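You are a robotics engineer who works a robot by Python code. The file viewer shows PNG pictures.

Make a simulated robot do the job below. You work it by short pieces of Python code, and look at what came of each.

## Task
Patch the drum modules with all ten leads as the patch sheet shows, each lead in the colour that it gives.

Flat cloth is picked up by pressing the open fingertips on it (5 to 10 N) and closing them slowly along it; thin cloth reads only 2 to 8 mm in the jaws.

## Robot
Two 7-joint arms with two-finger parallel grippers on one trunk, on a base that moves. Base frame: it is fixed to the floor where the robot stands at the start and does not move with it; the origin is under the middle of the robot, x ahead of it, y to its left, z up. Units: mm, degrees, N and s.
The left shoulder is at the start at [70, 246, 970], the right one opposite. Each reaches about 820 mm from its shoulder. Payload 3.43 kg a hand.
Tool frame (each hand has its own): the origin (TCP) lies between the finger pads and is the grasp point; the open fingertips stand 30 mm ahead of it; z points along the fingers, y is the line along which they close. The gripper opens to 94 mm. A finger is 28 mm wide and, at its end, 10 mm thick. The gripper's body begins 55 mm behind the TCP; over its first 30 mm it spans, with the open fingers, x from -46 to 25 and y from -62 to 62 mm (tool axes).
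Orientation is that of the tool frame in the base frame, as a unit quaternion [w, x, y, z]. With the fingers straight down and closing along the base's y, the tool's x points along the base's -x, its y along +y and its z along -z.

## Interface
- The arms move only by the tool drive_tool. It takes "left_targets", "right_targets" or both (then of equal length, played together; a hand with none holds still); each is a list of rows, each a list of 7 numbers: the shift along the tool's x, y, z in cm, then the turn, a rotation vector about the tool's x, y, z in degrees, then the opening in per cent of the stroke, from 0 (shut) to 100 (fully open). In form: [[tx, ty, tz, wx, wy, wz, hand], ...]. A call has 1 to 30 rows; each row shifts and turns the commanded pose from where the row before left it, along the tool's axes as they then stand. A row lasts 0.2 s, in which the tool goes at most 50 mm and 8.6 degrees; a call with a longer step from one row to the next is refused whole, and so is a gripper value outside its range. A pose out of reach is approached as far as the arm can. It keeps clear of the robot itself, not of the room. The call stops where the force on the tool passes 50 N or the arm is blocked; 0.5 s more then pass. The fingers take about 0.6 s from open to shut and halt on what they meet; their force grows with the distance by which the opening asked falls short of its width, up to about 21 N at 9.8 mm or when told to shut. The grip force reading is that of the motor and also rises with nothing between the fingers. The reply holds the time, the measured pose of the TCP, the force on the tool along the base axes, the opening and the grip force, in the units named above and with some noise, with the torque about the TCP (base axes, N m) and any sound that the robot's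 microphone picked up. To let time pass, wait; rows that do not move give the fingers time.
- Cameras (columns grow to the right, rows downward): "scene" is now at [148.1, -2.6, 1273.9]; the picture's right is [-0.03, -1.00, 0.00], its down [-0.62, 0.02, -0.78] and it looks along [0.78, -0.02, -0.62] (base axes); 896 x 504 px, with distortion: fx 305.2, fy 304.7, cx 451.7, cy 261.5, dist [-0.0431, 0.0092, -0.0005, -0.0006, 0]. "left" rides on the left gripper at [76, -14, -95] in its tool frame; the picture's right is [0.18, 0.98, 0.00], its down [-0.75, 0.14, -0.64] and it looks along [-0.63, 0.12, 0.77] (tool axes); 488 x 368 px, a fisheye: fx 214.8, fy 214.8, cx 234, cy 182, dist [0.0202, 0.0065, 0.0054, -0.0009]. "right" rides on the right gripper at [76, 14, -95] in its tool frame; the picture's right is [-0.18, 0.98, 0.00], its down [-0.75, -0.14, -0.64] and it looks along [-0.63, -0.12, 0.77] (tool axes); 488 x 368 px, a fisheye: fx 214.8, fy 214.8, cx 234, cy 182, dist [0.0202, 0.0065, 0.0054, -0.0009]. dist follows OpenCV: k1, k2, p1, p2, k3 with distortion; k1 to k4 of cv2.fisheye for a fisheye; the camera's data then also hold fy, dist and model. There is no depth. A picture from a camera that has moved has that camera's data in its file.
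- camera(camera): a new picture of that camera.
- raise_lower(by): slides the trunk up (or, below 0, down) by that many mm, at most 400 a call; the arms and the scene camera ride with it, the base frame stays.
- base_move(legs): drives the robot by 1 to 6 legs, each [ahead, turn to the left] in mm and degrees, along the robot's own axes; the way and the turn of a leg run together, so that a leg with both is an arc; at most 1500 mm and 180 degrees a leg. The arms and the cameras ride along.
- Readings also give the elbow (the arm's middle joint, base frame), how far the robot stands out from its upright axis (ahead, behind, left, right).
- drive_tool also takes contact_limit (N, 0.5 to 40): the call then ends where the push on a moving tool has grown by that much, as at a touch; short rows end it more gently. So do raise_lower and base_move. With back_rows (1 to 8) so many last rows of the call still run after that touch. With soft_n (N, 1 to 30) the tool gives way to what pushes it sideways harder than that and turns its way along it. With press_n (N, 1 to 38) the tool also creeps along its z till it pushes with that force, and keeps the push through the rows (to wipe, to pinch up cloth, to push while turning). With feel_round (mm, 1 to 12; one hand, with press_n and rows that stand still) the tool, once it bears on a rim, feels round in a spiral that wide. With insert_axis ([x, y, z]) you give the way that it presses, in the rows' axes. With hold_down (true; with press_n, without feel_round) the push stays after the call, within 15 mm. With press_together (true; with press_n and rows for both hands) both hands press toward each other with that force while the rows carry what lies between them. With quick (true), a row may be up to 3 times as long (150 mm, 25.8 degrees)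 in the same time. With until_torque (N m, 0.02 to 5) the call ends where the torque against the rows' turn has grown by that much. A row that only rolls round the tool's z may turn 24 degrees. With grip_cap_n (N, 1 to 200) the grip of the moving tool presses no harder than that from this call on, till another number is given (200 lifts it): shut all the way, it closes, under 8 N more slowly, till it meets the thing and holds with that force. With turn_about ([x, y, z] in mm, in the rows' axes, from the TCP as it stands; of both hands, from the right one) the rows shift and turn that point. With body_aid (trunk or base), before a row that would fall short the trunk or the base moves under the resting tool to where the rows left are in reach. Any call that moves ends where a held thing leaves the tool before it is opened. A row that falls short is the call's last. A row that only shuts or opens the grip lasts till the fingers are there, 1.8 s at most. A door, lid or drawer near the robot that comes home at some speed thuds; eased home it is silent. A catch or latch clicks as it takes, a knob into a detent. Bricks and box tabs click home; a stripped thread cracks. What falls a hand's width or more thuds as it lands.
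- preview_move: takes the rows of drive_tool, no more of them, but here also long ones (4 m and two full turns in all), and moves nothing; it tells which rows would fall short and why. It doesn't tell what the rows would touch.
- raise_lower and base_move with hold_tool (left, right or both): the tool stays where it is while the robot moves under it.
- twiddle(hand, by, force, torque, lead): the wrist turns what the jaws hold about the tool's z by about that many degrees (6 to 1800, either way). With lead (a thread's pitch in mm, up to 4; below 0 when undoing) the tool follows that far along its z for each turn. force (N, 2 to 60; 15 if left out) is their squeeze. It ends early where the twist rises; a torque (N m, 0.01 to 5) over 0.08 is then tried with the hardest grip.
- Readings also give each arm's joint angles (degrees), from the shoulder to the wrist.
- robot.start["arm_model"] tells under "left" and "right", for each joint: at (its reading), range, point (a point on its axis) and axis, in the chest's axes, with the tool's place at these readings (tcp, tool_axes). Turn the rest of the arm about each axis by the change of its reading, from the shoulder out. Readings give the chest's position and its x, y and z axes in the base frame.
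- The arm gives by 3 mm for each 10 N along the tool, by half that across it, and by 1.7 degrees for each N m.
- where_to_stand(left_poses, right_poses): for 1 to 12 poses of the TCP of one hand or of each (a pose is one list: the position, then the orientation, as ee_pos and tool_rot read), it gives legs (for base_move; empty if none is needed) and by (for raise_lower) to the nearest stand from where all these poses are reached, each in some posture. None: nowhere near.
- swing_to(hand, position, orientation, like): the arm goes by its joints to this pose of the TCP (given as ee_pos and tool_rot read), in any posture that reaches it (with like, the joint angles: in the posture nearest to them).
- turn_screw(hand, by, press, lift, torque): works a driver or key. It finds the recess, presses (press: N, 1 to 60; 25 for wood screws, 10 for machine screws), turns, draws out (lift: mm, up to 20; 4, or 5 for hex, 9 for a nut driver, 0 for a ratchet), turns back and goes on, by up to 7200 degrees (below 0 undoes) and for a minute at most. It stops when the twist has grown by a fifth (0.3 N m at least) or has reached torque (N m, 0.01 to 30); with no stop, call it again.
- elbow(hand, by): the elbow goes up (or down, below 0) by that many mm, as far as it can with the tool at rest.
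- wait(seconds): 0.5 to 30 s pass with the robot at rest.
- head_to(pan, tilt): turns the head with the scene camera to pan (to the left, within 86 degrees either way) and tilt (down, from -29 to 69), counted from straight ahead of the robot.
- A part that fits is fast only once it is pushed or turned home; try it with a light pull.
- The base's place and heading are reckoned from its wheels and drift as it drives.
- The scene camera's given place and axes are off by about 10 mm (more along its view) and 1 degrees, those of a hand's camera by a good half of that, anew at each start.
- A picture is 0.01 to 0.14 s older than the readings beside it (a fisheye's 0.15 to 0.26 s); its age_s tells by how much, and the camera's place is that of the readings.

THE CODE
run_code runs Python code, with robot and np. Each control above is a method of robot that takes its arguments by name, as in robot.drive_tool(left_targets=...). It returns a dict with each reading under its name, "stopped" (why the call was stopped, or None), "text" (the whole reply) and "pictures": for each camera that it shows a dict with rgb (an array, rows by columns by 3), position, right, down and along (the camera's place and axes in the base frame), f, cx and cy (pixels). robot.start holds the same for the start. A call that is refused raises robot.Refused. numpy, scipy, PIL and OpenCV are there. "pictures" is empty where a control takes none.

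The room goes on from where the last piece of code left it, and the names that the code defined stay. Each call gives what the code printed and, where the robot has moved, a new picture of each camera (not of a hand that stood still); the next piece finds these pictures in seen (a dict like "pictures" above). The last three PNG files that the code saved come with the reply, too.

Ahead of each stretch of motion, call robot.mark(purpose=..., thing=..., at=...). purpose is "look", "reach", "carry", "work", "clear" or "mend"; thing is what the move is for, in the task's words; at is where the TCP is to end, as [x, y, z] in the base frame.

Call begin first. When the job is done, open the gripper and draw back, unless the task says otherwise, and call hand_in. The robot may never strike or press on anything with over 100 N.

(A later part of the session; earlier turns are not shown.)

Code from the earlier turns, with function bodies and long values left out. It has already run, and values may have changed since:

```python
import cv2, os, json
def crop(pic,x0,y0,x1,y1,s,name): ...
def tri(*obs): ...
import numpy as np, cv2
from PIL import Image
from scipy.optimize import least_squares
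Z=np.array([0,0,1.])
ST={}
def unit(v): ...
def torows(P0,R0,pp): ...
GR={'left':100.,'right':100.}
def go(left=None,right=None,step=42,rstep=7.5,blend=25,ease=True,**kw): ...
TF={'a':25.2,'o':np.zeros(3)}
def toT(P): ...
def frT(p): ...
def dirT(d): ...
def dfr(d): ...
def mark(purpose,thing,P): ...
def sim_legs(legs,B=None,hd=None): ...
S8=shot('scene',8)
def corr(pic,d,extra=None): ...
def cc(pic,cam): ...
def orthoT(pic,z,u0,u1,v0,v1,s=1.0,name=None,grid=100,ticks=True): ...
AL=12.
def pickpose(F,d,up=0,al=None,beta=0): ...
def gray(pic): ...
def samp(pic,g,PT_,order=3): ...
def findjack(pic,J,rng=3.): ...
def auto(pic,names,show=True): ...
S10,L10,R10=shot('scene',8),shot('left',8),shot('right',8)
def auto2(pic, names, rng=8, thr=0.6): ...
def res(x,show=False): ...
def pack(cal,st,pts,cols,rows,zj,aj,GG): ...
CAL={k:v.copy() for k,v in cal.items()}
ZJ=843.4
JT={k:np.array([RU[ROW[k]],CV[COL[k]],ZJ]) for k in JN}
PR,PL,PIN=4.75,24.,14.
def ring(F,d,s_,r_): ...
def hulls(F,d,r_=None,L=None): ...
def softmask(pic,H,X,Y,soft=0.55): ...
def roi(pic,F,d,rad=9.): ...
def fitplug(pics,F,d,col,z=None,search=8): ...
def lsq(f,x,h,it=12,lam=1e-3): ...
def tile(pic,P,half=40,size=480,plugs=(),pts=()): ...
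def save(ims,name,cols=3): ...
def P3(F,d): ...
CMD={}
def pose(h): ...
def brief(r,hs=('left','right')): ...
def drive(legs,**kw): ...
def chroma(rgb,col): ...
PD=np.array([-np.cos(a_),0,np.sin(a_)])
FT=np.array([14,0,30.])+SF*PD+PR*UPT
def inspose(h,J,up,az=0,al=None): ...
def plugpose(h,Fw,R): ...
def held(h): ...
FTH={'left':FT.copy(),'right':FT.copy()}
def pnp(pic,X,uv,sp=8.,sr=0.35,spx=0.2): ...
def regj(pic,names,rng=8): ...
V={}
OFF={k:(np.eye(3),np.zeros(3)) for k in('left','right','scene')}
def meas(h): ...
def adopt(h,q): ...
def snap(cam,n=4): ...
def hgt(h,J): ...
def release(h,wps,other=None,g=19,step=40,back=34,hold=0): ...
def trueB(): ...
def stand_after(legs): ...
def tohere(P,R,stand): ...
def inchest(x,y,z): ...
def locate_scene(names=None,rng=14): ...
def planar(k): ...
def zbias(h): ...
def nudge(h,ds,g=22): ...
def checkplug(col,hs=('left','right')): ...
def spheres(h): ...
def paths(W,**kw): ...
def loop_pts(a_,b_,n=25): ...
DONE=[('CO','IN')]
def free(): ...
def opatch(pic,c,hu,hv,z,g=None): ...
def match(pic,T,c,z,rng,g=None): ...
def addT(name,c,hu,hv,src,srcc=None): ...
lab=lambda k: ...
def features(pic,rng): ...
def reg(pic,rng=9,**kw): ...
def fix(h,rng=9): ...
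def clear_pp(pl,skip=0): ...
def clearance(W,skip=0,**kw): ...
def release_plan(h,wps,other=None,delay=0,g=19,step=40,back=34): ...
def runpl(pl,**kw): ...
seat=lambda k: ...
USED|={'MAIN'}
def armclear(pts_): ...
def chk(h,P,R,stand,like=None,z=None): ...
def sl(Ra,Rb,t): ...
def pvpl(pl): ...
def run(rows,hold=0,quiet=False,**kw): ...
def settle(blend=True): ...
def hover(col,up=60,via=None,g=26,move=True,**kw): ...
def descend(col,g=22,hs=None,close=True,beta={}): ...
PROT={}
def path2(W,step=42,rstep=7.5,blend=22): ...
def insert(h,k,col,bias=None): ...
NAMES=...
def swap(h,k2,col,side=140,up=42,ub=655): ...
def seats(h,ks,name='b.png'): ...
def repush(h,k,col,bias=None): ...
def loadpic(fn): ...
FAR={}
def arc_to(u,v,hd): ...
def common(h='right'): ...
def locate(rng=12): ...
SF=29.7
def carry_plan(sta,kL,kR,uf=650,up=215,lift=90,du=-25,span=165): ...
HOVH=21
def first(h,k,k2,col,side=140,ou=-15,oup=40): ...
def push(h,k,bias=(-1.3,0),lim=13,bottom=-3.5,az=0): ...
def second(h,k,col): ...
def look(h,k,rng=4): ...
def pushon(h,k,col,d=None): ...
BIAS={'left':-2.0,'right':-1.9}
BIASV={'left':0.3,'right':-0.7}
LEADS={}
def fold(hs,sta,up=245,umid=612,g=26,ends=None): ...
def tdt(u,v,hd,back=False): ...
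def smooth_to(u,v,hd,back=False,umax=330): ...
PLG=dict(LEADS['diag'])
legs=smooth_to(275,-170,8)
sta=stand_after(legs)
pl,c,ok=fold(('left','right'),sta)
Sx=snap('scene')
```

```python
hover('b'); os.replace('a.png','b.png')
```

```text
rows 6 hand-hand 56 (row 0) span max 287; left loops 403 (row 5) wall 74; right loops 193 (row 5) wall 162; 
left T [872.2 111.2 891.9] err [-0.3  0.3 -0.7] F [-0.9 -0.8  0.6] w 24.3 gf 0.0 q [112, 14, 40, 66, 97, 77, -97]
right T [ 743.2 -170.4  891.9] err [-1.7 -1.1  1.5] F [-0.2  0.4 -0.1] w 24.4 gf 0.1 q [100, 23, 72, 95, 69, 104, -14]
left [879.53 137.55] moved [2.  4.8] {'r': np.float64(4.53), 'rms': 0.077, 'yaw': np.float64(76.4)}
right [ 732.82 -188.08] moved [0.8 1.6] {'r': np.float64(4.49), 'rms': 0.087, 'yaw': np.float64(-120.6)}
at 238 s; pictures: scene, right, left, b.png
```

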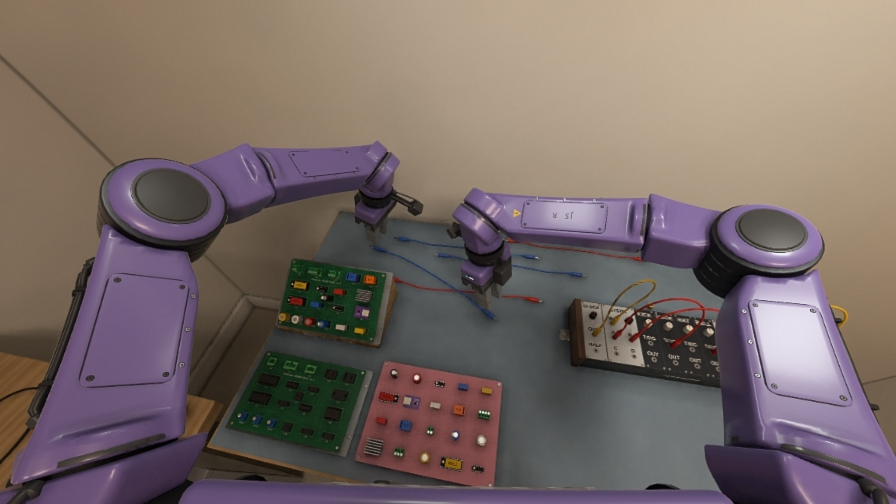

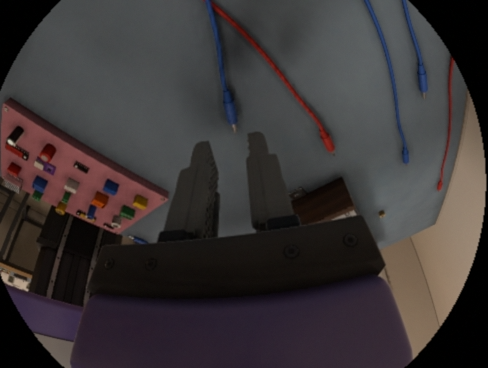

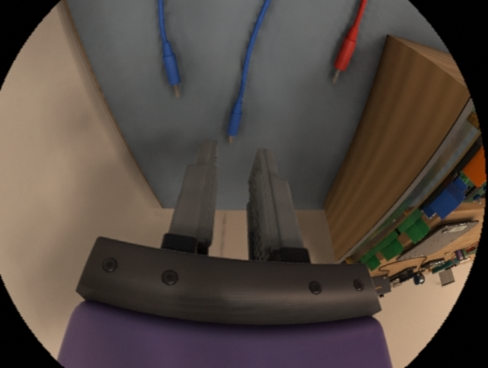

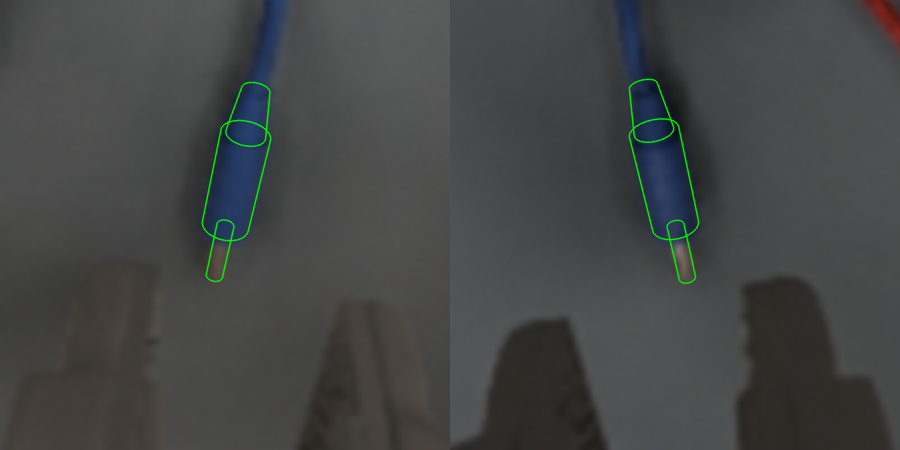

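```python
ok=descend('b')
legs=smooth_to(135,-620,0,back=True); sta=stand_after(legs); print(legs)
W=carry_plan(sta,'BO','M2',uf=640,du=-10)
pl=path2(W); c=clear_pp(pl); ok2=pvpl(pl)
```

```text
left Fz 5.9 corner z 799.9 plug in tool [-12.3  -0.8  30.7] {'r': np.float64(3.82), 'rms': 0.17, 'yaw': np.float64(76.2)}
right Fz 5.1 corner z 799.9 plug in tool [-15.2  -0.9  31.3] {'r': np.float64(4.21), 'rms': 0.183, 'yaw': np.float64(-119.7)}
left T [874.3 115.9 829.1] err [-0.4  0.3  3.1] F [-1.5 -0.1  6.5] w 8.9 gf 21.3 q [105, 12, 38, 62, 98, 72, -96]
right T [ 744.2 -168.9  830.4] err [0.3 0.4 2. ] F [-1.8  0.5  4.1] w 8.7 gf 21.1 q [93, 20, 70, 91, 66, 98, -12]
[[-49.0, 70.2], [-382.6, 0.0], [-55.2, -79.0]]
left [ 747.  -71. 1080.]
right [ 772. -234. 1080.]
rows 21 hand-hand 51 (row 20) span max 287; left loops 280 (row 20) wall 77; right loops 134 (row 20) wall 166; 
right hand would fall short: row 20 (row 20: joint 4 at its end (1 is at the shoulder); short by 5.0 mm and 3.0 degrees; the last pose is in reach with the trunk moved by -50.0 mm; with body_aid the robot looks for a place from which the rows are in reach)
at 242 s; pictures: scene, right, left, a.png
```

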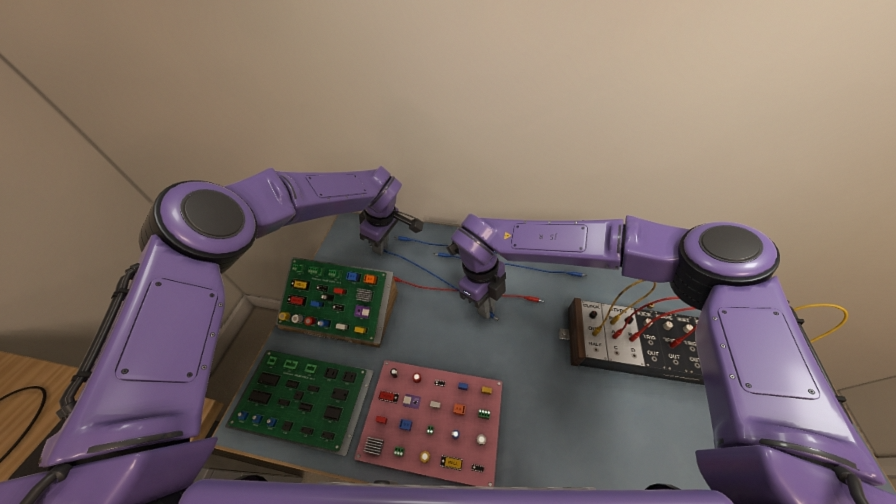

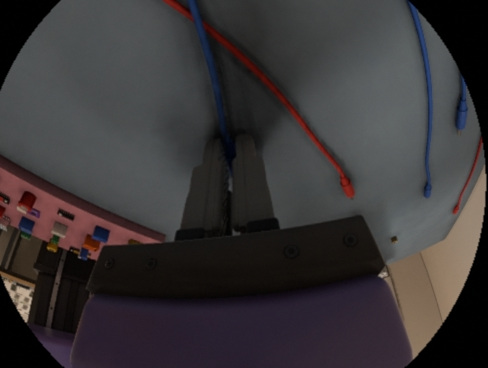

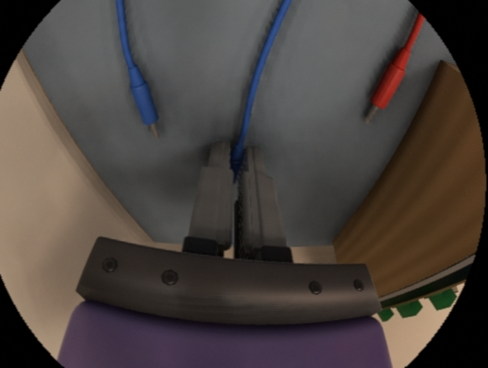

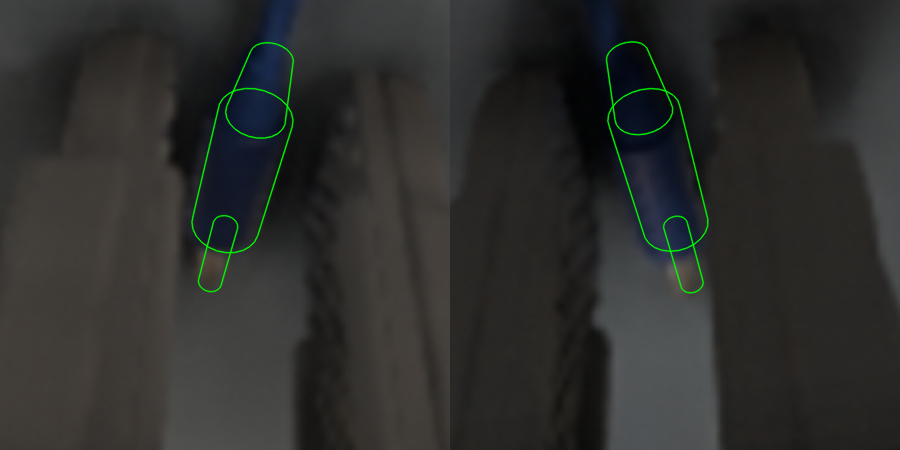

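```python
PROT['left']=-0.5
legs=smooth_to(135,-645,0,back=True); sta=stand_after(legs); print(legs)
W=carry_plan(sta,'BO','M2',uf=660,du=-10,up=205)
pl=path2(W); c=clear_pp(pl); ok2=pvpl(pl)
if ok2:
    mark("carry","first blue lead into MIXER 2",inspose('right',JT['M2'],0)[0])
    r=runpl(pl); print(toT(ST['right_elbow']))
    assert ST['right_elbow'][2]>1095
    r=drive(legs); settle(); qL=fix('left',16); qR=fix('right',16)
```

```text
[[-49.5, 70.9], [-406.2, 0.0], [-55.6, -79.7]]
left [ 762.  -44. 1070.]
right [ 788. -207. 1070.]
rows 21 hand-hand 51 (row 20) span max 287; left loops 301 (row 20) wall 77; right loops 150 (row 20) wall 166; 
every row is in reach
left T [ 762.4  -43.6 1069.9] err [ 0.1 -0.9 -1.3] F [ 0.2 -1.3 -0.1] w 8.9 gf 20.7 q [128, 24, 56, 132, -3, 103, 91]
right T [ 787.6 -206.7 1069.9] err [ 0.5 -0.6 -0.8] F [ 0.4 -0.5 -0.8] w 8.7 gf 20.9 q [108, 46, 71, 139, -18, 106, 69]
[ 629.69 -586.39 1182.8 ]
base T [ 137.9 -636.8    0. ] hd 0.8 chest z 1124.8 out [531.0, 272.0, 415.0, 506.0]
left T [ 632.5 -550.8 1069.5] err [] F [0.1 0.3 0.3] w 8.9 gf 20.9 q [128, 24, 57, 132, -2, 103, 90]
right T [ 638.5 -714.4 1068.6] err [] F [-0.8 -0.6 -0.5] w 8.7 gf 21.2 q [108, 46, 71, 139, -18, 106, 69]
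  reg left [  1.34 -14.98  -1.36   0.12   0.03   0.02] n 10 rms 0.10 lHALF lC lD lKT lKO HALF C D KO M2 | out []
too few []
NO FIX right
at 257 s; pictures: scene, right, left
```

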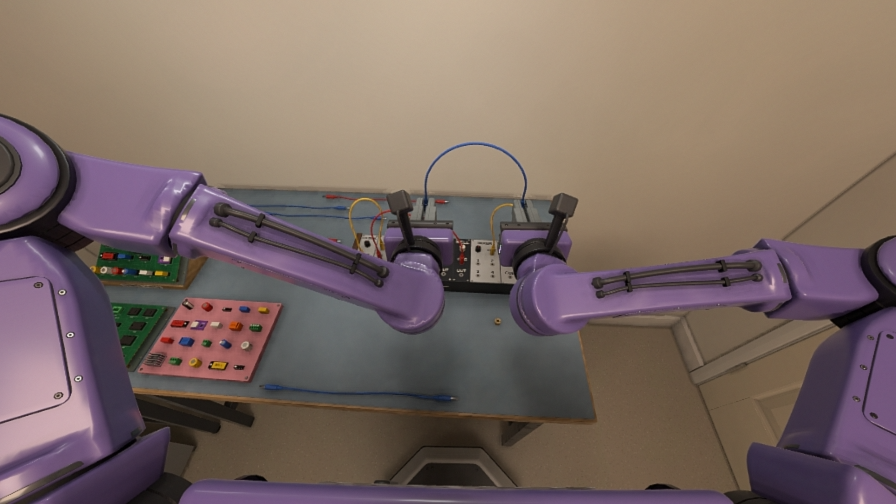

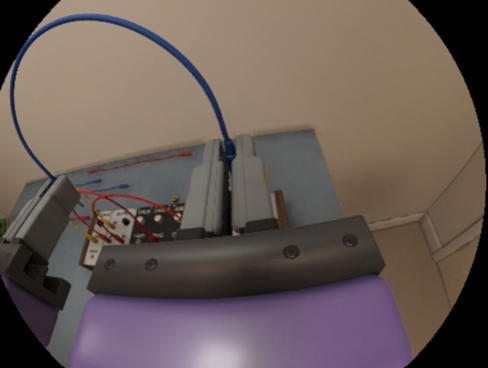

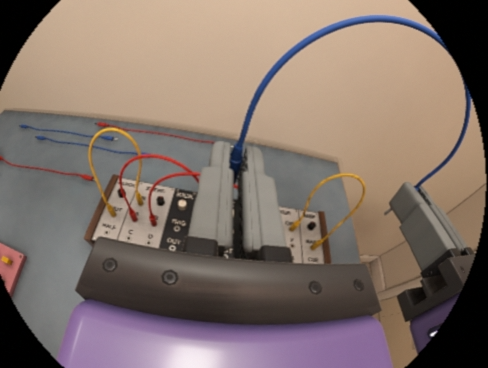

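```python
def share(h):
    o=planar(h)
    for k in OFF:
        if k!=h: OFF[k]=o; CMD.pop(k,None)
share('left')
def tgt(h,k,du=0): return JT[k]+[BIAS[h]+du,BIASV[h],0]
def hovh(h): return HOVH+max(0,PROT[h])
def first(h,k,k2,col,side=140,ou=-15,oup=40):
    o='left' if h=='right' else 'right'; sg=1 if o=='left' else -1
    Jo=np.array([min(JT[k][0],JT[k2][0])+ou,JT[k][1]+sg*max(side,abs(JT[k2][1]-JT[k][1])),ZJ])
    W={h:[(*inspose(h,tgt(h,k,-6),33),0),(*inspose(h,tgt(h,k),28),0),(*inspose(h,tgt(h,k),hovh(h)),0)],o:[(*inspose(o,Jo+[-3,0,0],oup+8),0),(*inspose(o,Jo,oup+4),0),(*inspose(o,Jo,oup),0)]}
    if hgt(h,JT[k])[2]>90:
        uu=min(JT[k][0]-30,UFRONT); W[h].insert(0,(*inspose(h,[uu,JT[k][1],ZJ],55),0)); W[o].insert(0,(*inspose(o,[min(uu,Jo[0]),Jo[1],ZJ],oup+30),0))
        if max(toT(held(x)[0])[0] for x in W)>UFRONT+3:
            for x in W: F_=toT(held(x)[0]); W[x].insert(0,(*inspose(x,[min(F_[0],UFRONT),F_[1]*.8+.2*(JT[k][1] if x==h else Jo[1]),ZJ],F_[2]-ZJ-35),0))
    pl=path2(W,step=36,blend=8); c=clear_pp(pl); assert c['hh']>12; assert pvpl(pl)
    mark("carry",col+" lead into "+NAMES[k],inspose(h,JT[k],0)[0]); return runpl(pl)
def home(h,k,col,du=0,dv=0):
    mark("work",col+" lead into "+NAMES[k],inspose(h,JT[k],0)[0])
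    r=push(h,k,bias=(BIAS[h]+du,BIASV[h]+dv),bottom=-2.5+min(PROT.get(h,0),1.0))
    if 'snap' in r['text']: USED.add(k); return True
    print('NO SNAP'); return False
UFRONT=672
first('right','M2','BO','blue'); q,qo=look('right','M2')
```

```text
rows 7 hand-hand 29 (row 4) span max 160; right loops 21 (row 6) wall 293; left loops 44 (row 2) wall 336; 
every row is in reach
right T [ 676.8 -703.2  887.5] err [ 1.8  0.7 -0.4] F [-0.8 -0.4  0.5] w 8.7 gf 20.6 q [88, 29, 57, 116, -39, 106, 86]
left T [ 629.7 -562.5  904.9] err [0.5 1.1 0.5] F [-0.1  0.4  0. ] w 8.9 gf 20.8 q [110, 11, 40, 124, -26, 111, 104]
  reg right [ 0.68  0.69 -2.15 -0.25  0.22 -0.21] n 14 rms 0.12 lCUE lKT lST lHT lSO lHO lBO AMP KT SO HT HO BO CUE | out []
  reg left [ 0.18  0.42 -0.09  0.04 -0.04 -0.03] n 18 rms 0.15 lHALF lC lD lM4 lM1 lM3 lKT lKO lBO HALF C D KT KO BO M1 M3 M4 | out []
   over M2 [-0.8  0.2 20.6] F [0.4 1.1 0.5]
at 260 s; pictures: scene, right, left, a.png
```

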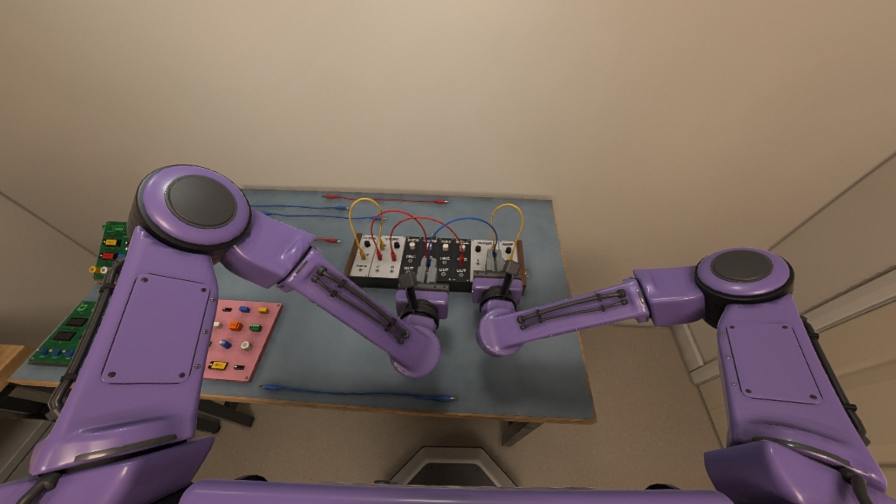

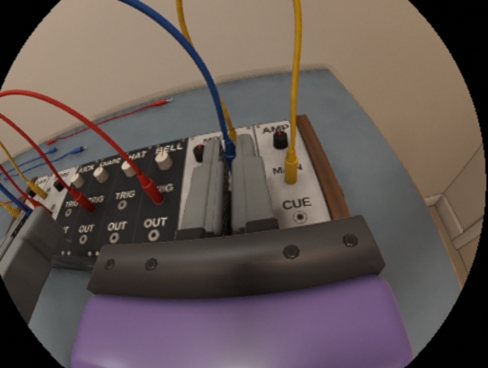

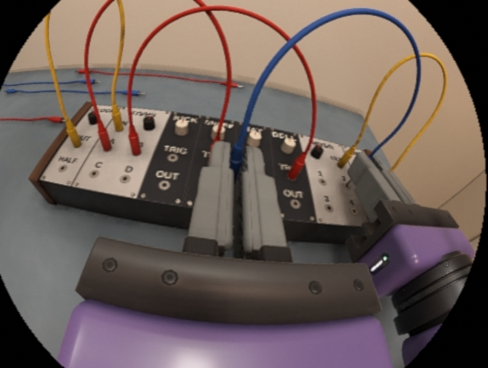

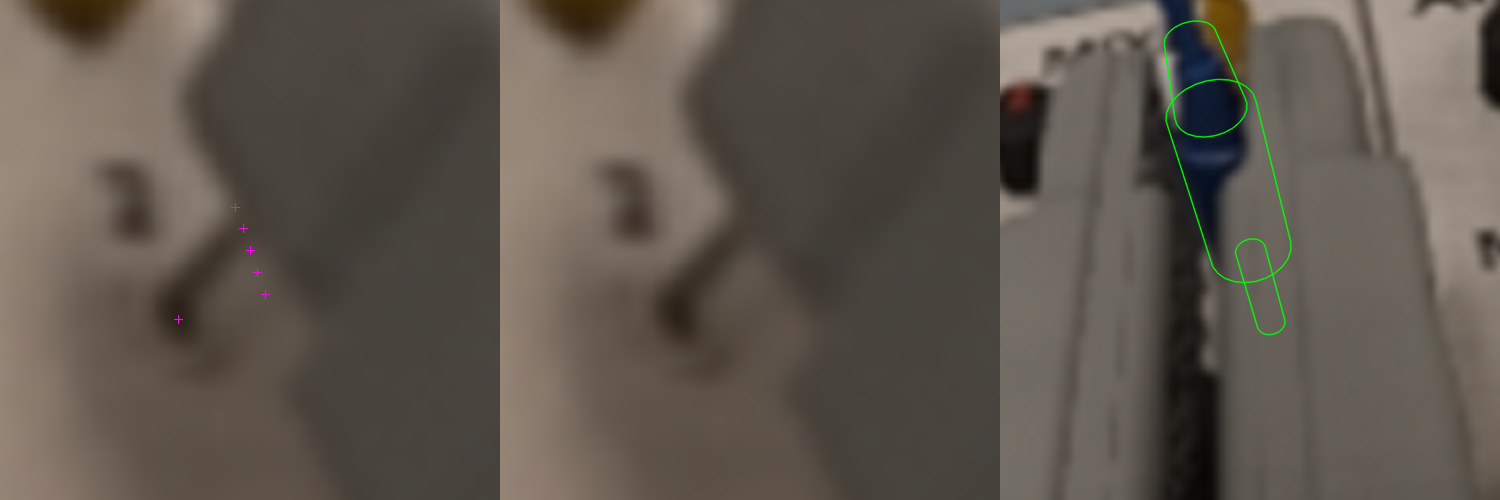

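```python
def push(h,k,bias=(-1.3,0),lim=13,bottom=-3.5,az=0):
    J=JT[k]+[bias[0],bias[1],0]; h0=hgt(h,JT[k])[2]; far=np.linalg.norm(hgt(h,J)[:2])>0.9
    us=([h0] if far else [])+[u_ for u_ in np.arange(h0-0.7,bottom-.7,-1.5)]
    r=run({h:torows(*pose(h),[(*inspose(h,J,u_,az),0) for u_ in us])},contact_limit=lim,hold=1)
    M=meas(h); print('   height',(toT(M[0]+M[1]@FT)-JT[k]).round(1)); return r
home('right','M2','blue',du=-0.4)
```

```text
STOPPED: stopped in row 16 (right hand): the force on the tool changed by as much as was asked; the commanded pose now 
right T [ 677.1 -702.6  871.8] err [0.8 0.6 7.9] F [ 2.8  2.6 -1.6] w 8.7 gf 20.8 q [87, 28, 55, 114, -42, 107, 88]
   height [-1.4  0.1  7. ]
NO SNAP
at 263 s; pictures: scene, right
```

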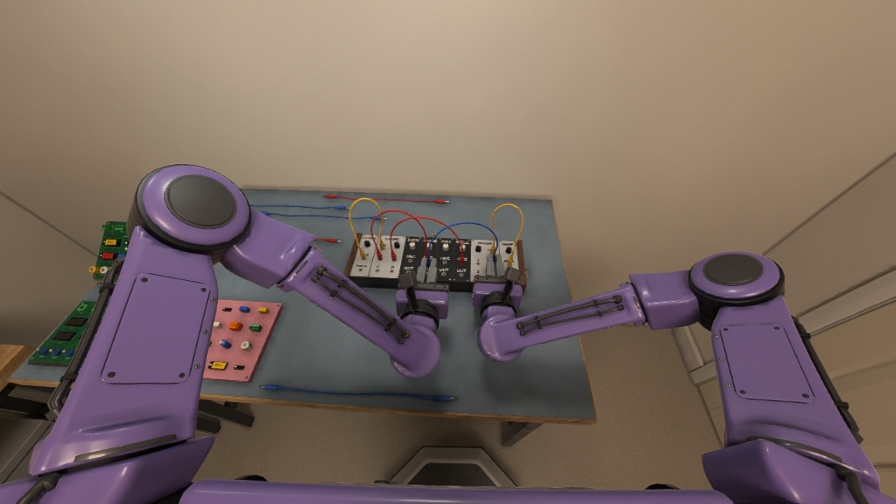

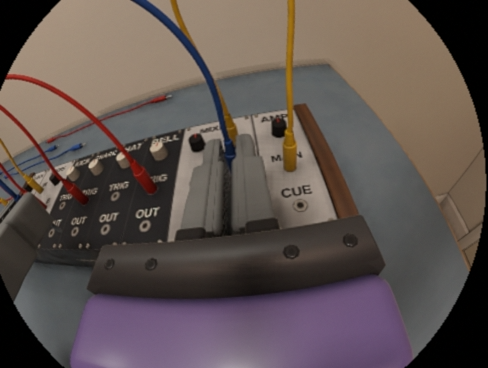

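```python
def pushon(h,k,col,d=None,depth=None,lim=15):
    F=dirT(ST[h+'_force']); d=dfr([F[0]*.25,F[1]*.2,0]) if d is None else dfr([d[0],d[1],0]); e=hgt(h,JT[k]); P,R=pose(h)
    mark("work",col+" lead into "+NAMES[k],inspose(h,JT[k],0)[0])
    depth=e[2]+2.5-min(PROT.get(h,0),1) if depth is None else depth
    pp=[(P+d-Z*x,R,0) for x in np.arange(0.5,depth+.6,1.2)]
    r=run({h:torows(P,R,pp)},contact_limit=lim,hold=1); M=meas(h); print('   height',(toT(M[0]+M[1]@FT)-JT[k]).round(1))
    if 'snap' in r['text']: USED.add(k); return True
    print('NO SNAP'); return False
pushon('right','M2','blue',depth=7.5,lim=17)
```

```text
right T [ 677.8 -702.1  864.1] err [-0.6 -0.3  4.9] F [0.8 3.3 8.7] w 8.7 gf 21.1 q [86, 28, 55, 114, -42, 107, 88]
  | heard: snap
   height [-1.2  0.3  4.3]
at 265 s; pictures: scene
```

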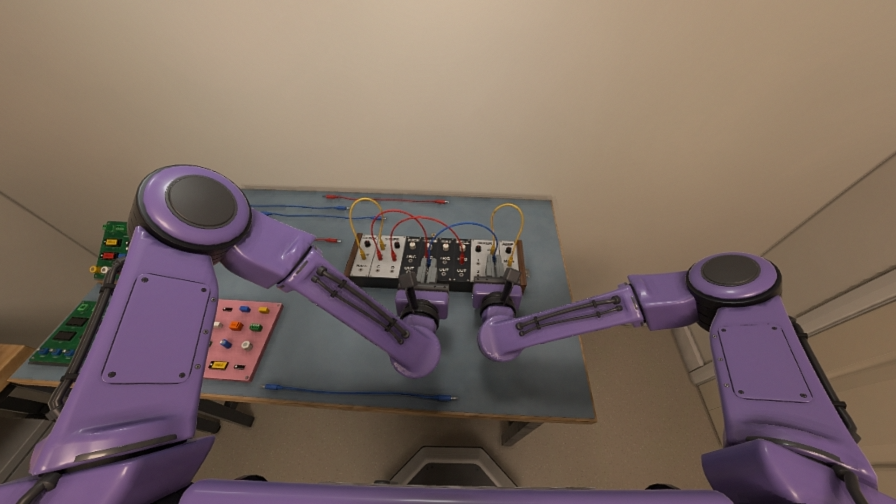

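```python
BIAS={'left':-1.9,'right':-1.7}; BIASV={'left':0.3,'right':-0.4}
def home(h,k,col,du=0,dv=0):
    mark("work",col+" lead into "+NAMES[k],inspose(h,JT[k],0)[0])
    r=push(h,k,bias=(BIAS[h]+du,BIASV[h]+dv),bottom=-2.5+min(PROT.get(h,0),1.0),lim=15)
    if 'snap' in r['text']: USED.add(k); return True
    print('NO SNAP'); return False
def swap(h,k2,col,side=140,up=42,ub=655):
    o='left' if h=='right' else 'right'; sg=1 if h=='left' else -1; P,R=pose(h); v0=toT(P)[1]; vs=JT[k2][1]+sg*side; u0=toT(P+R@FT)[0]
    if sg*(v0-vs)>0: vs=v0
    Ps,Rs=inspose(h,[min(ub,u0-36),vs,ZJ],up); Pm=frT([toT(Ps)[0],v0+0.1*(vs-v0),toT(P)[2]+16])
    ow=[(*inspose(o,tgt(o,k2,-5),33),0),(*inspose(o,tgt(o,k2),28),0),(*inspose(o,tgt(o,k2),hovh(o)),0)]
    for delay in(0,1,2,3,4,5):
        pl=release_plan(h,[(Pm,R,19),(Ps,Rs,19)],other=ow,delay=delay,step=28,back=28); c=clear_pp(pl,3)
        if c['hh']>15: break
    else: raise Exception('too close')
    assert pvpl(pl)
    mark("carry",col+" lead into "+NAMES[k2],inspose(o,JT[k2],0)[0]); return runpl(pl)
swap('right','BO','blue'); q,qo=look('left','BO')
```

```text
rows 8 hand-hand 5 (row 4) span max 153; left loops 33 (row 7) wall 327; right loops 44 (row 3) wall 291; 
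rows 8 hand-hand 14 (row 4) span max 153; left loops 33 (row 7) wall 327; right loops 44 (row 3) wall 291; 
rows 8 hand-hand 21 (row 6) span max 153; left loops 33 (row 7) wall 327; right loops 44 (row 3) wall 291; 
every row is in reach
left T [ 642.8 -629.9  885.9] err [-0.2  0.9 -1.5] F [ 0.3  0.4 -0.7] w 8.9 gf 21.2 q [102, 1, 45, 111, -22, 112, 101]
right T [ 627.5 -770.2  906.9] err [ 0.4 -0.2  1.3] F [-0.2 -0.   0.4] w 17.7 gf 0.0 q [96, 43, 48, 133, -47, 110, 86]
  reg left [-1.45  0.42 -1.    0.03 -0.03 -0.1 ] n 21 rms 0.11 lHALF lC lD lM4 lCUE lM1 lKT lHT lKO lSO lHO C D KT KO SO HT HO M1 M4 CUE | out []
  reg right [ 0.14 -1.38  0.9   0.06 -0.22 -0.17] n 10 rms 0.13 lHALF lM4 lM1 lM3 lBO C D M1 M3 M4 | out []
   over BO [-3.5  1.2 19.4] F [-0.   0.7  0.3]
at 268 s; pictures: scene, right, left, a.png
```

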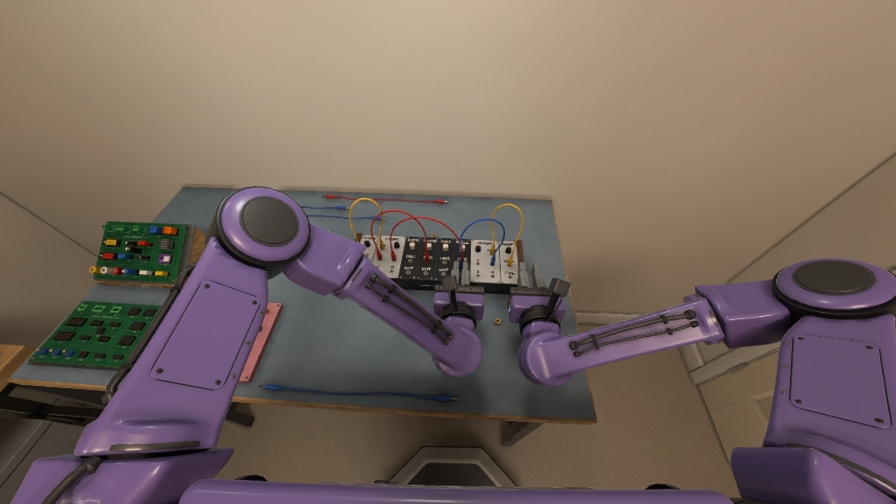

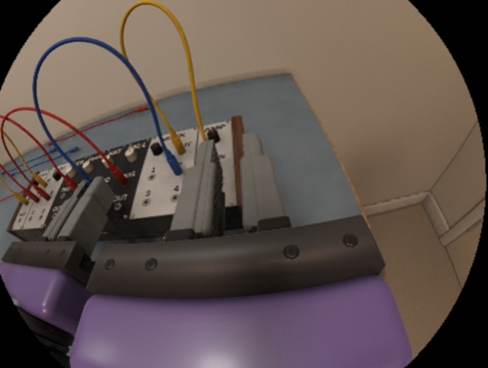

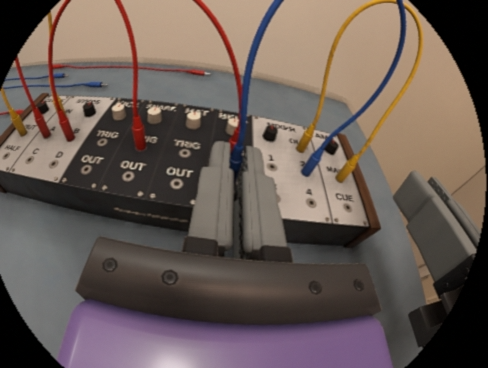

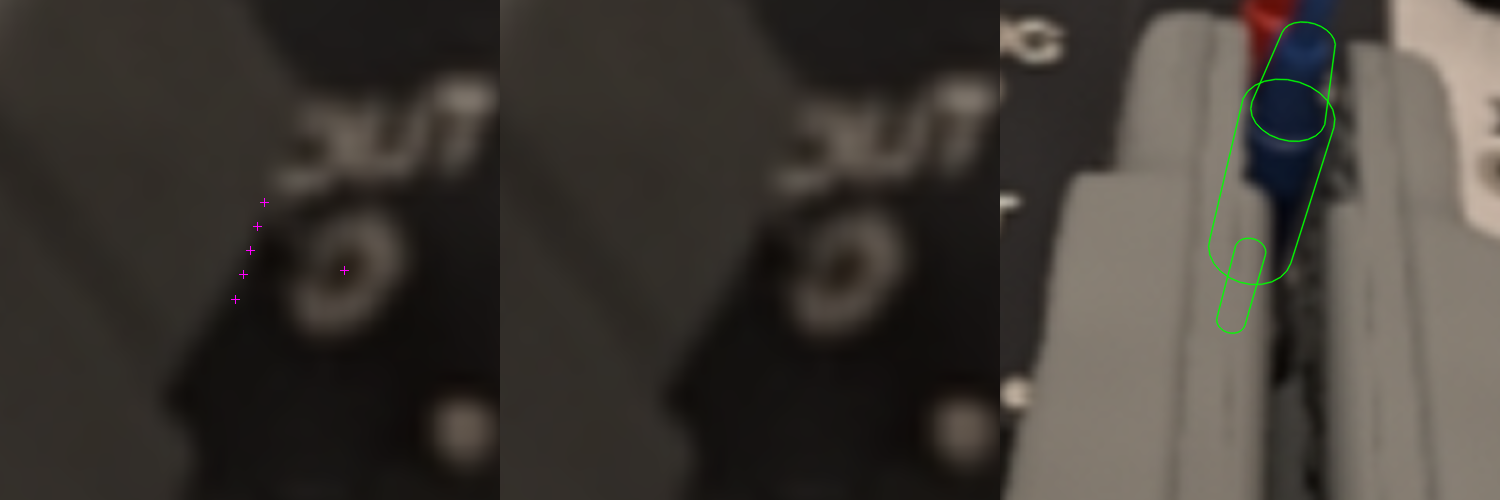

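```python
PROT['left']=0.3
home('left','BO','blue')
```

```text
left T [ 642.8 -629.9  862.7] err [-1.2 -0.3  4.6] F [-2.6  1.9 11.9] w 8.9 gf 20.7 q [99, -1, 44, 108, -24, 112, 102]
  | heard: snap
   height [-2.8 -0.   2.7]
at 271 s; pictures: scene, left
```

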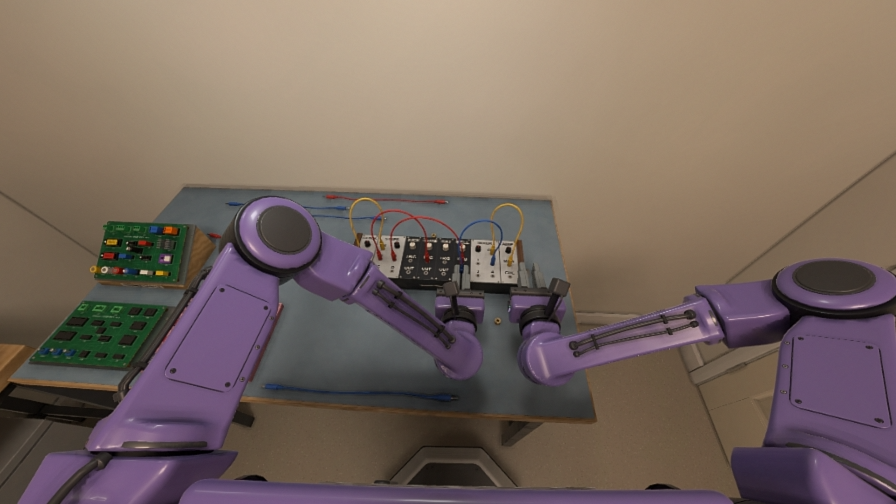

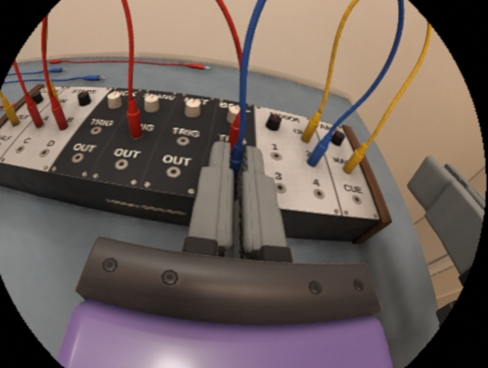

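```python
DONE.append(('BO','M2'))
PLG=dict(LEADS['rleft']); OFF['scene']=planar('left'); print(toT(trueB()[0]),trueB()[1]-TF['a'])
legs=smooth_to(240,-325,15); sta=stand_after(legs); print(legs)
for h in PLG: chk(h,*pickpose(*PLG[h],0),sta); chk(h,*pickpose(*PLG[h],245),sta)
chk('right',*pickpose(PLG['right'][0]+[22,-52],PLG['right'][1],8),sta)
pl,c,ok=fold(('left',),sta,umid=600)
if ok and min(c.values())>15:
    mark("reach","third red lead",pickpose(*PLG['right'])[0])
    r=runpl(pl); common('left'); r=drive(legs); q=locate(18)
    for h in PLG:
        F2,d2,info=fitplug(q,*PLG[h],'r',search=10); print(h,F2,info)
```

```text
[ 136.91 -641.12    0.  ] 2.2048607253429786
[[55.6, 79.6], [251.5, 0.0], [46.6, -66.8]]
   left [ 98.  24.  56.  67.  74.  81. -97.] err 0.0 elbow [ 484.   94. 1147.] wrist [ 781.    6. 1018.] forearm clear 358
   left [ 122.   23.   57.   65.   78.  108. -117.] err 0.0 elbow [ 454.   81. 1260.] wrist [ 781.    6. 1263.] forearm clear 439
   right [ 97.  13.  60.  72.  75.  93. -43.] err 0.0 elbow [ 659. -507. 1146.] wrist [ 796. -228. 1018.] forearm clear 43
   right [123.  12.  63.  69.  81. 119. -63.] err 0.0 elbow [ 622. -515. 1270.] wrist [ 796. -228. 1263.] forearm clear 216
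   right [ 99.  20.  59.  76.  75.  92. -47.] err 0.0 elbow [ 661. -547. 1156.] wrist [ 818. -280. 1026.] forearm clear 38
left to [ 753. -402. 1077.]
right to [ 689. -707. 1077.]
rows 22 hand-hand 38 (row 0) span max 290; left loops 29 (row 19) wall 199; right loops 45 (row 21) wall 241; 
right hand would fall short: row 6, 7 (row 6: joint 4 at its end (1 is at the shoulder); short by 8.0 mm and 5.0 degrees; another posture of the arm reaches the last pose; with body_aid the robot looks for a place from which the rows are in reach)
at 271 s; pictures: scene
```

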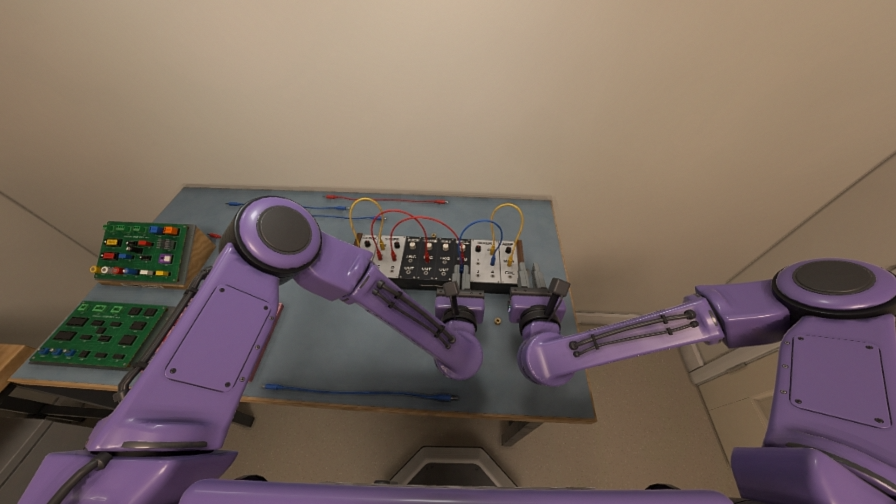

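```python
def fold(hs,sta,up=245,umid=605,g=26,ends=None,r1=.12):
    W={}; sv=dict(CMD),dict(GR); pre={}
    for k in('left','right'):
        P,R=pose(k); Pe,Re=ends[k] if ends else tohere(*pickpose(*PLG[k],up),sta); p0,pe=toT(P),toT(Pe); print(k,'to',pe.round(0)); f=unit([R[0,2],R[1,2],0])
        um_=umid[k] if isinstance(umid,dict) else umid
        P1=P+((1.5 if ST[k+'_force'][2]>7 else 0.4)*Z if k in hs else 0); um=min(um_,pe[0]+20); u1=min(um,p0[0]-32) if k in hs else p0[0]+4
        if k not in hs: um=min(max(um,p0[0]),pe[0]+20)
        W[k]=[(P1-28*unit(f-.15*Z),R,19) if k in hs else (P+5*Z,R,GR[k]),(frT([u1,p0[1]+.15*(pe[1]-p0[1]),p0[2]+.25*(pe[2]-p0[2])]),sl(R,Re,r1),19),(frT([um,p0[1]+.75*(pe[1]-p0[1]),p0[2]+.85*(pe[2]-p0[2])]),sl(R,Re,.7),22),(Pe,Re,g)]
        pre[k]=[(P1,R,0),(P1,R,19)] if k in hs else [(P,R,GR[k])]*2; sv[0][k]=(P,R); CMD[k]=(P1,R); GR[k]=pre[k][1][2]
    pl=path2(W,blend=14); CMD.update(sv[0]); GR.update(sv[1])
    pl={k:pre[k]+pl[k] for k in pl}; c=clear_pp(pl,4); return pl,c,pvpl(pl)
pl,c,ok=fold(('left',),sta)
if ok and min(c.values())>12:
    mark("reach","third red lead",pickpose(*PLG['right'])[0])
    r=runpl(pl); common('left'); r=drive(legs); q=locate(18)
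    for h in PLG:
        F2,d2,info=fitplug(q,*PLG[h],'r',search=10); print(h,F2,info)
```

```text
left to [ 753. -402. 1077.]
right to [ 689. -707. 1077.]
rows 22 hand-hand 38 (row 0) span max 290; left loops 29 (row 19) wall 199; right loops 45 (row 4) wall 241; 
every row is in reach
left T [ 753.4 -401.9 1076.9] err [0.9 0.7 0.3] F [ 0.4 -0.3  0.6] w 23.8 gf 0.0 q [133, 12, 32, 63, 108, 94, -119]
right T [ 688.5 -707.4 1076.9] err [-1.9 -0.6  1. ] F [ 0.3 -0.1  0.1] w 24.1 gf 0.0 q [126, 12, 58, 71, 87, 116, -63]
base T [ 257.2 -330.8    0. ] hd 12.4 chest z 1125.4 out [676.0, 272.0, 367.0, 359.0]
left T [ 807.2   22.6 1078.4] err [] F [-0.8 -0.4  0. ] w 23.8 gf 0.0 q [133, 12, 32, 64, 108, 94, -119]
right T [ 800.7 -291.3 1078.8] err [] F [-0.1  0.6  0.2] w 24.1 gf 0.0 q [126, 12, 59, 71, 87, 116, -63]
  reg scene [ 1.09  7.85 -0.68 -0.   -0.01 -0.19] n 21 rms 0.10 lHALF lC lD lCUE lM3 lKT lHT lKO lSO lHO HALF C D KT KO SO HT HO M3 M4 CUE | out []
left [791.65  66.93] {'r': np.float64(4.42), 'rms': 0.135, 'yaw': np.float64(79.3)}
right [ 790.46 -289.33] {'r': np.float64(4.27), 'rms': 0.145, 'yaw': np.float64(-94.2)}
at 285 s; pictures: scene, right, left
```

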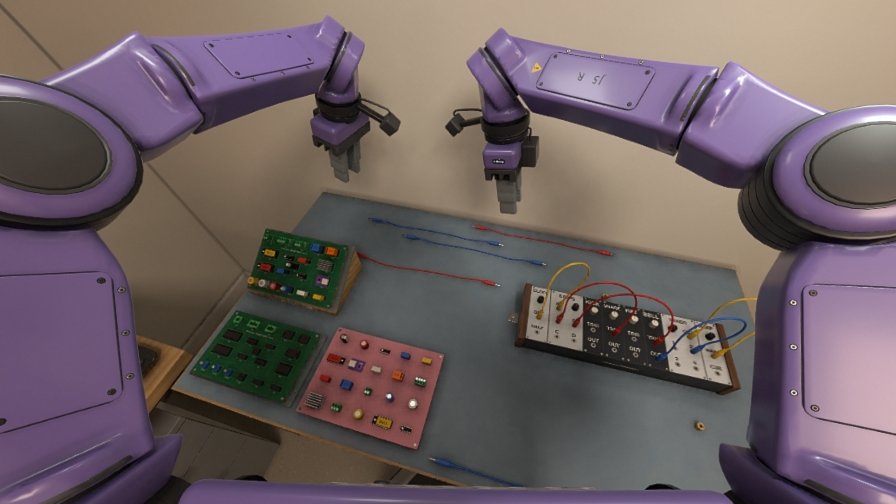

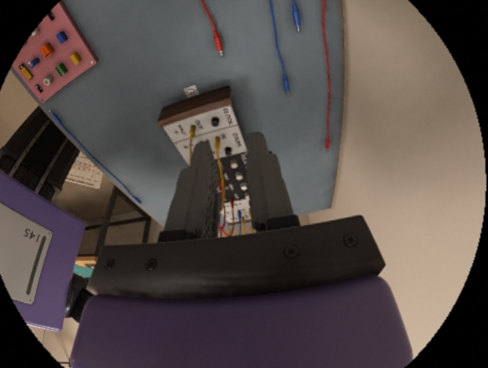

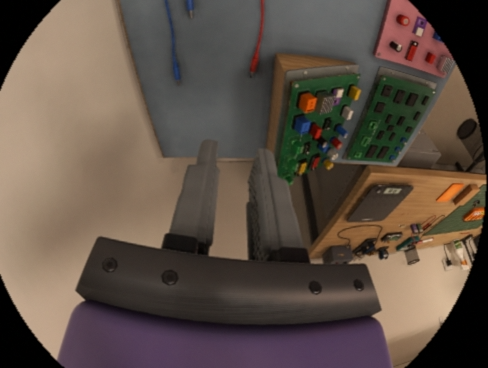

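```python
PL_left=PLG.pop('left')
W=dict(left=[(*pickpose(PL_left[0]+[8,0],PL_left[1],100),26)],right=[(*pickpose(*PLG['right'],60),26)])
clearance(W); go(**W); hover('r',move=False); os.replace('a.png','b.png')
Lq=snap('left'); orthoT(Lq,886,700,860,-60,160,4,'c.png',grid=20)
ok=descend('r')
```

```text
rows 6 hand-hand 57 (row 0) span max 292; left loops 322 (row 5) wall 139; right loops 121 (row 5) wall 139; 
left T [796.2  44.9 931.9] err [-1.5 -1.4  0.7] F [-0.1  0.2  1.2] w 23.8 gf 0.0 q [123, 17, 31, 75, 106, 74, -101]
right T [ 792.7 -267.4  891.9] err [-1.5 -0.2 -3.4] F [-0.4  0.8 -0.3] w 24.1 gf 0.1 q [106, 11, 58, 76, 82, 95, -43]
right [ 792.08 -290.5 ] moved [ 1.2 -0.9] {'r': np.float64(4.78), 'rms': 0.075, 'yaw': np.float64(-94.7)}
right Fz 5.0 corner z 800.7 plug in tool [-13.   -0.3  30.9] {'r': np.float64(4.15), 'rms': 0.126, 'yaw': np.float64(-94.4)}
right T [ 793.9 -268.3  829.1] err [-0.2 -0.   2.8] F [-0.8 -0.2  5.8] w 8.8 gf 21.2 q [99, 10, 57, 73, 80, 90, -41]
at 290 s; pictures: scene, right, left, b.png, c.png, a.png
```

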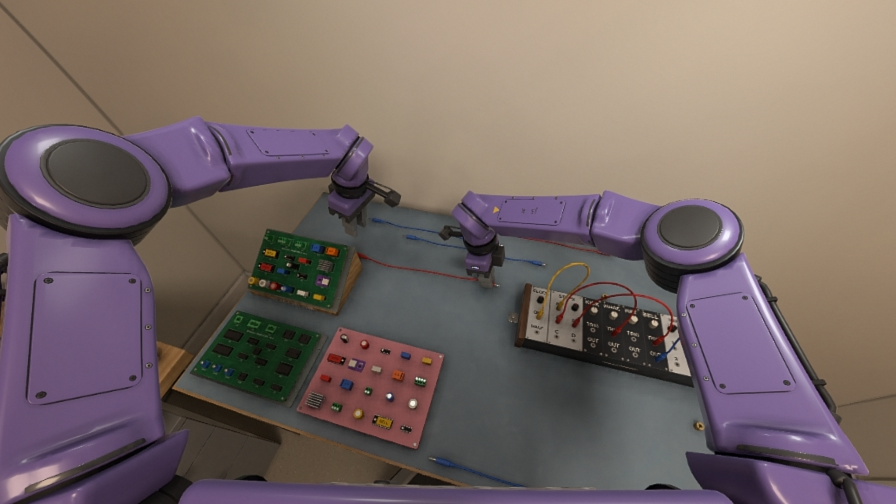

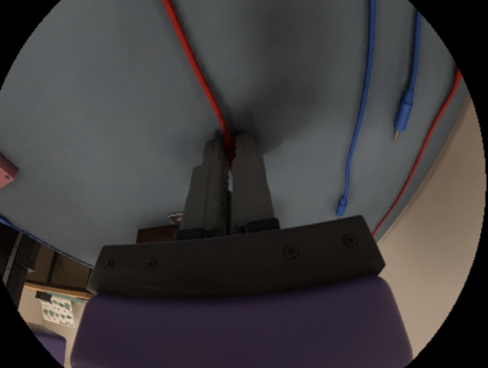

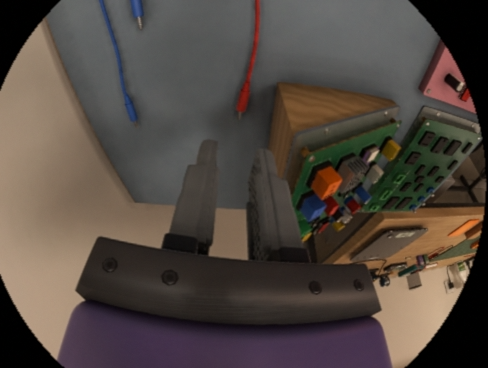

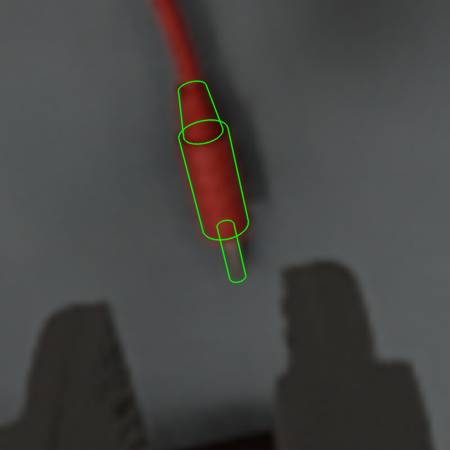

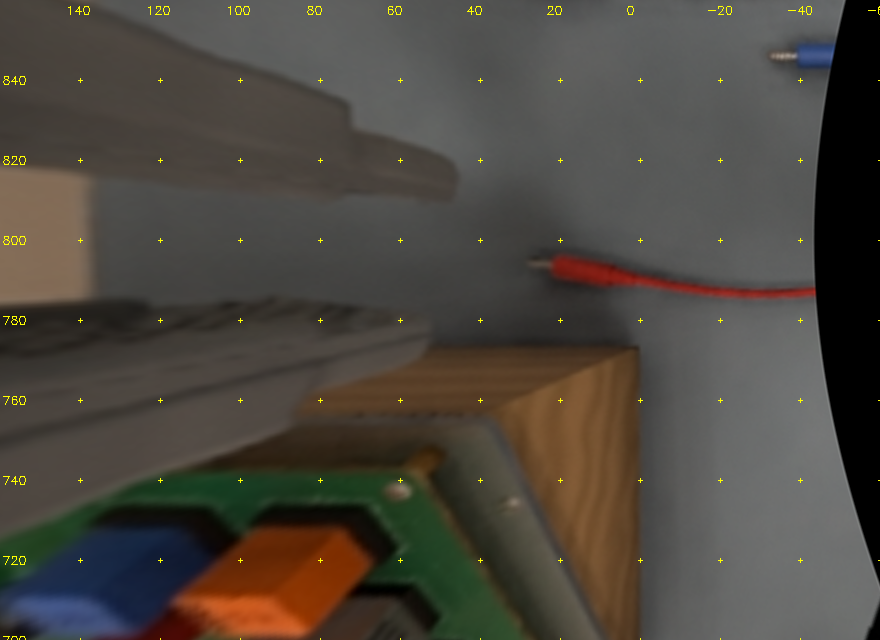

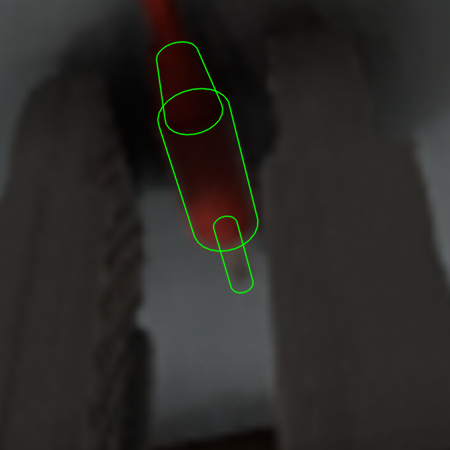

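```python
import inspect
print(PLG,PL_left,PROT,FTH,FT,PD,AL,SF,PR,HOVH)
for h in('left','right'): print(h,toT(pose(h)[0]).round(1),GR[h])
S=snap('scene'); L=snap('left'); Rr=snap('right')
Image.fromarray(S['rgb']).resize((1792,1008),Image.LANCZOS).save('s.png')
save([cv2.resize(L['rgb'],None,fx=2,fy=2,interpolation=cv2.INTER_CUBIC),cv2.resize(Rr['rgb'],None,fx=2,fy=2,interpolation=cv2.INTER_CUBIC)],'h.png')
print(LEADS)
```

```text
{'right': (array([ 792.08, -290.5 ]), array([-0.08, -1.  ]))} (array([792.09,  66.79]), array([0.18, 0.98])) {'left': 0.3, 'right': np.float64(-0.5812634034700075)} {'left': array([-15.35,   0.  ,  31.38]), 'right': array([-15.35,   0.  ,  31.38])} [-15.35   0.    31.38] [-0.98  0.    0.21] 12.0 29.7 4.75 21
left [795.7  44.4 932.2] 26.0
right [ 793.9 -268.3  829.1] 0
{'diag': {'left': (array([877.52, 132.75]), array([0.24, 0.97])), 'right': (array([ 732.06, -189.64]), array([-0.5 , -0.87]))}, 'b921': {'left': (array([919.69,  79.31]), array([0.01, 1.  ])), 'right': (array([ 918.87, -279.11]), array([ 0., -1.]))}, 'b885': {'left': (array([883.67, -37.53]), array([0., 1.])), 'right': (array([ 882.58, -395.1 ]), array([-0.01, -1.  ]))}, 'rleft': {'left': (array([792.09,  66.79]), array([0.18, 0.98])), 'right': (array([ 790.86, -289.59]), array([-0.08, -1.  ]))}, 'far': {'left': (array([ 965.79, -210.59]), array([-0.,  1.])), 'right': (array([ 962.44, -568.91]), array([-0.02, -1.  ]))}}
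at 290 s; pictures: s.png, h.png
```

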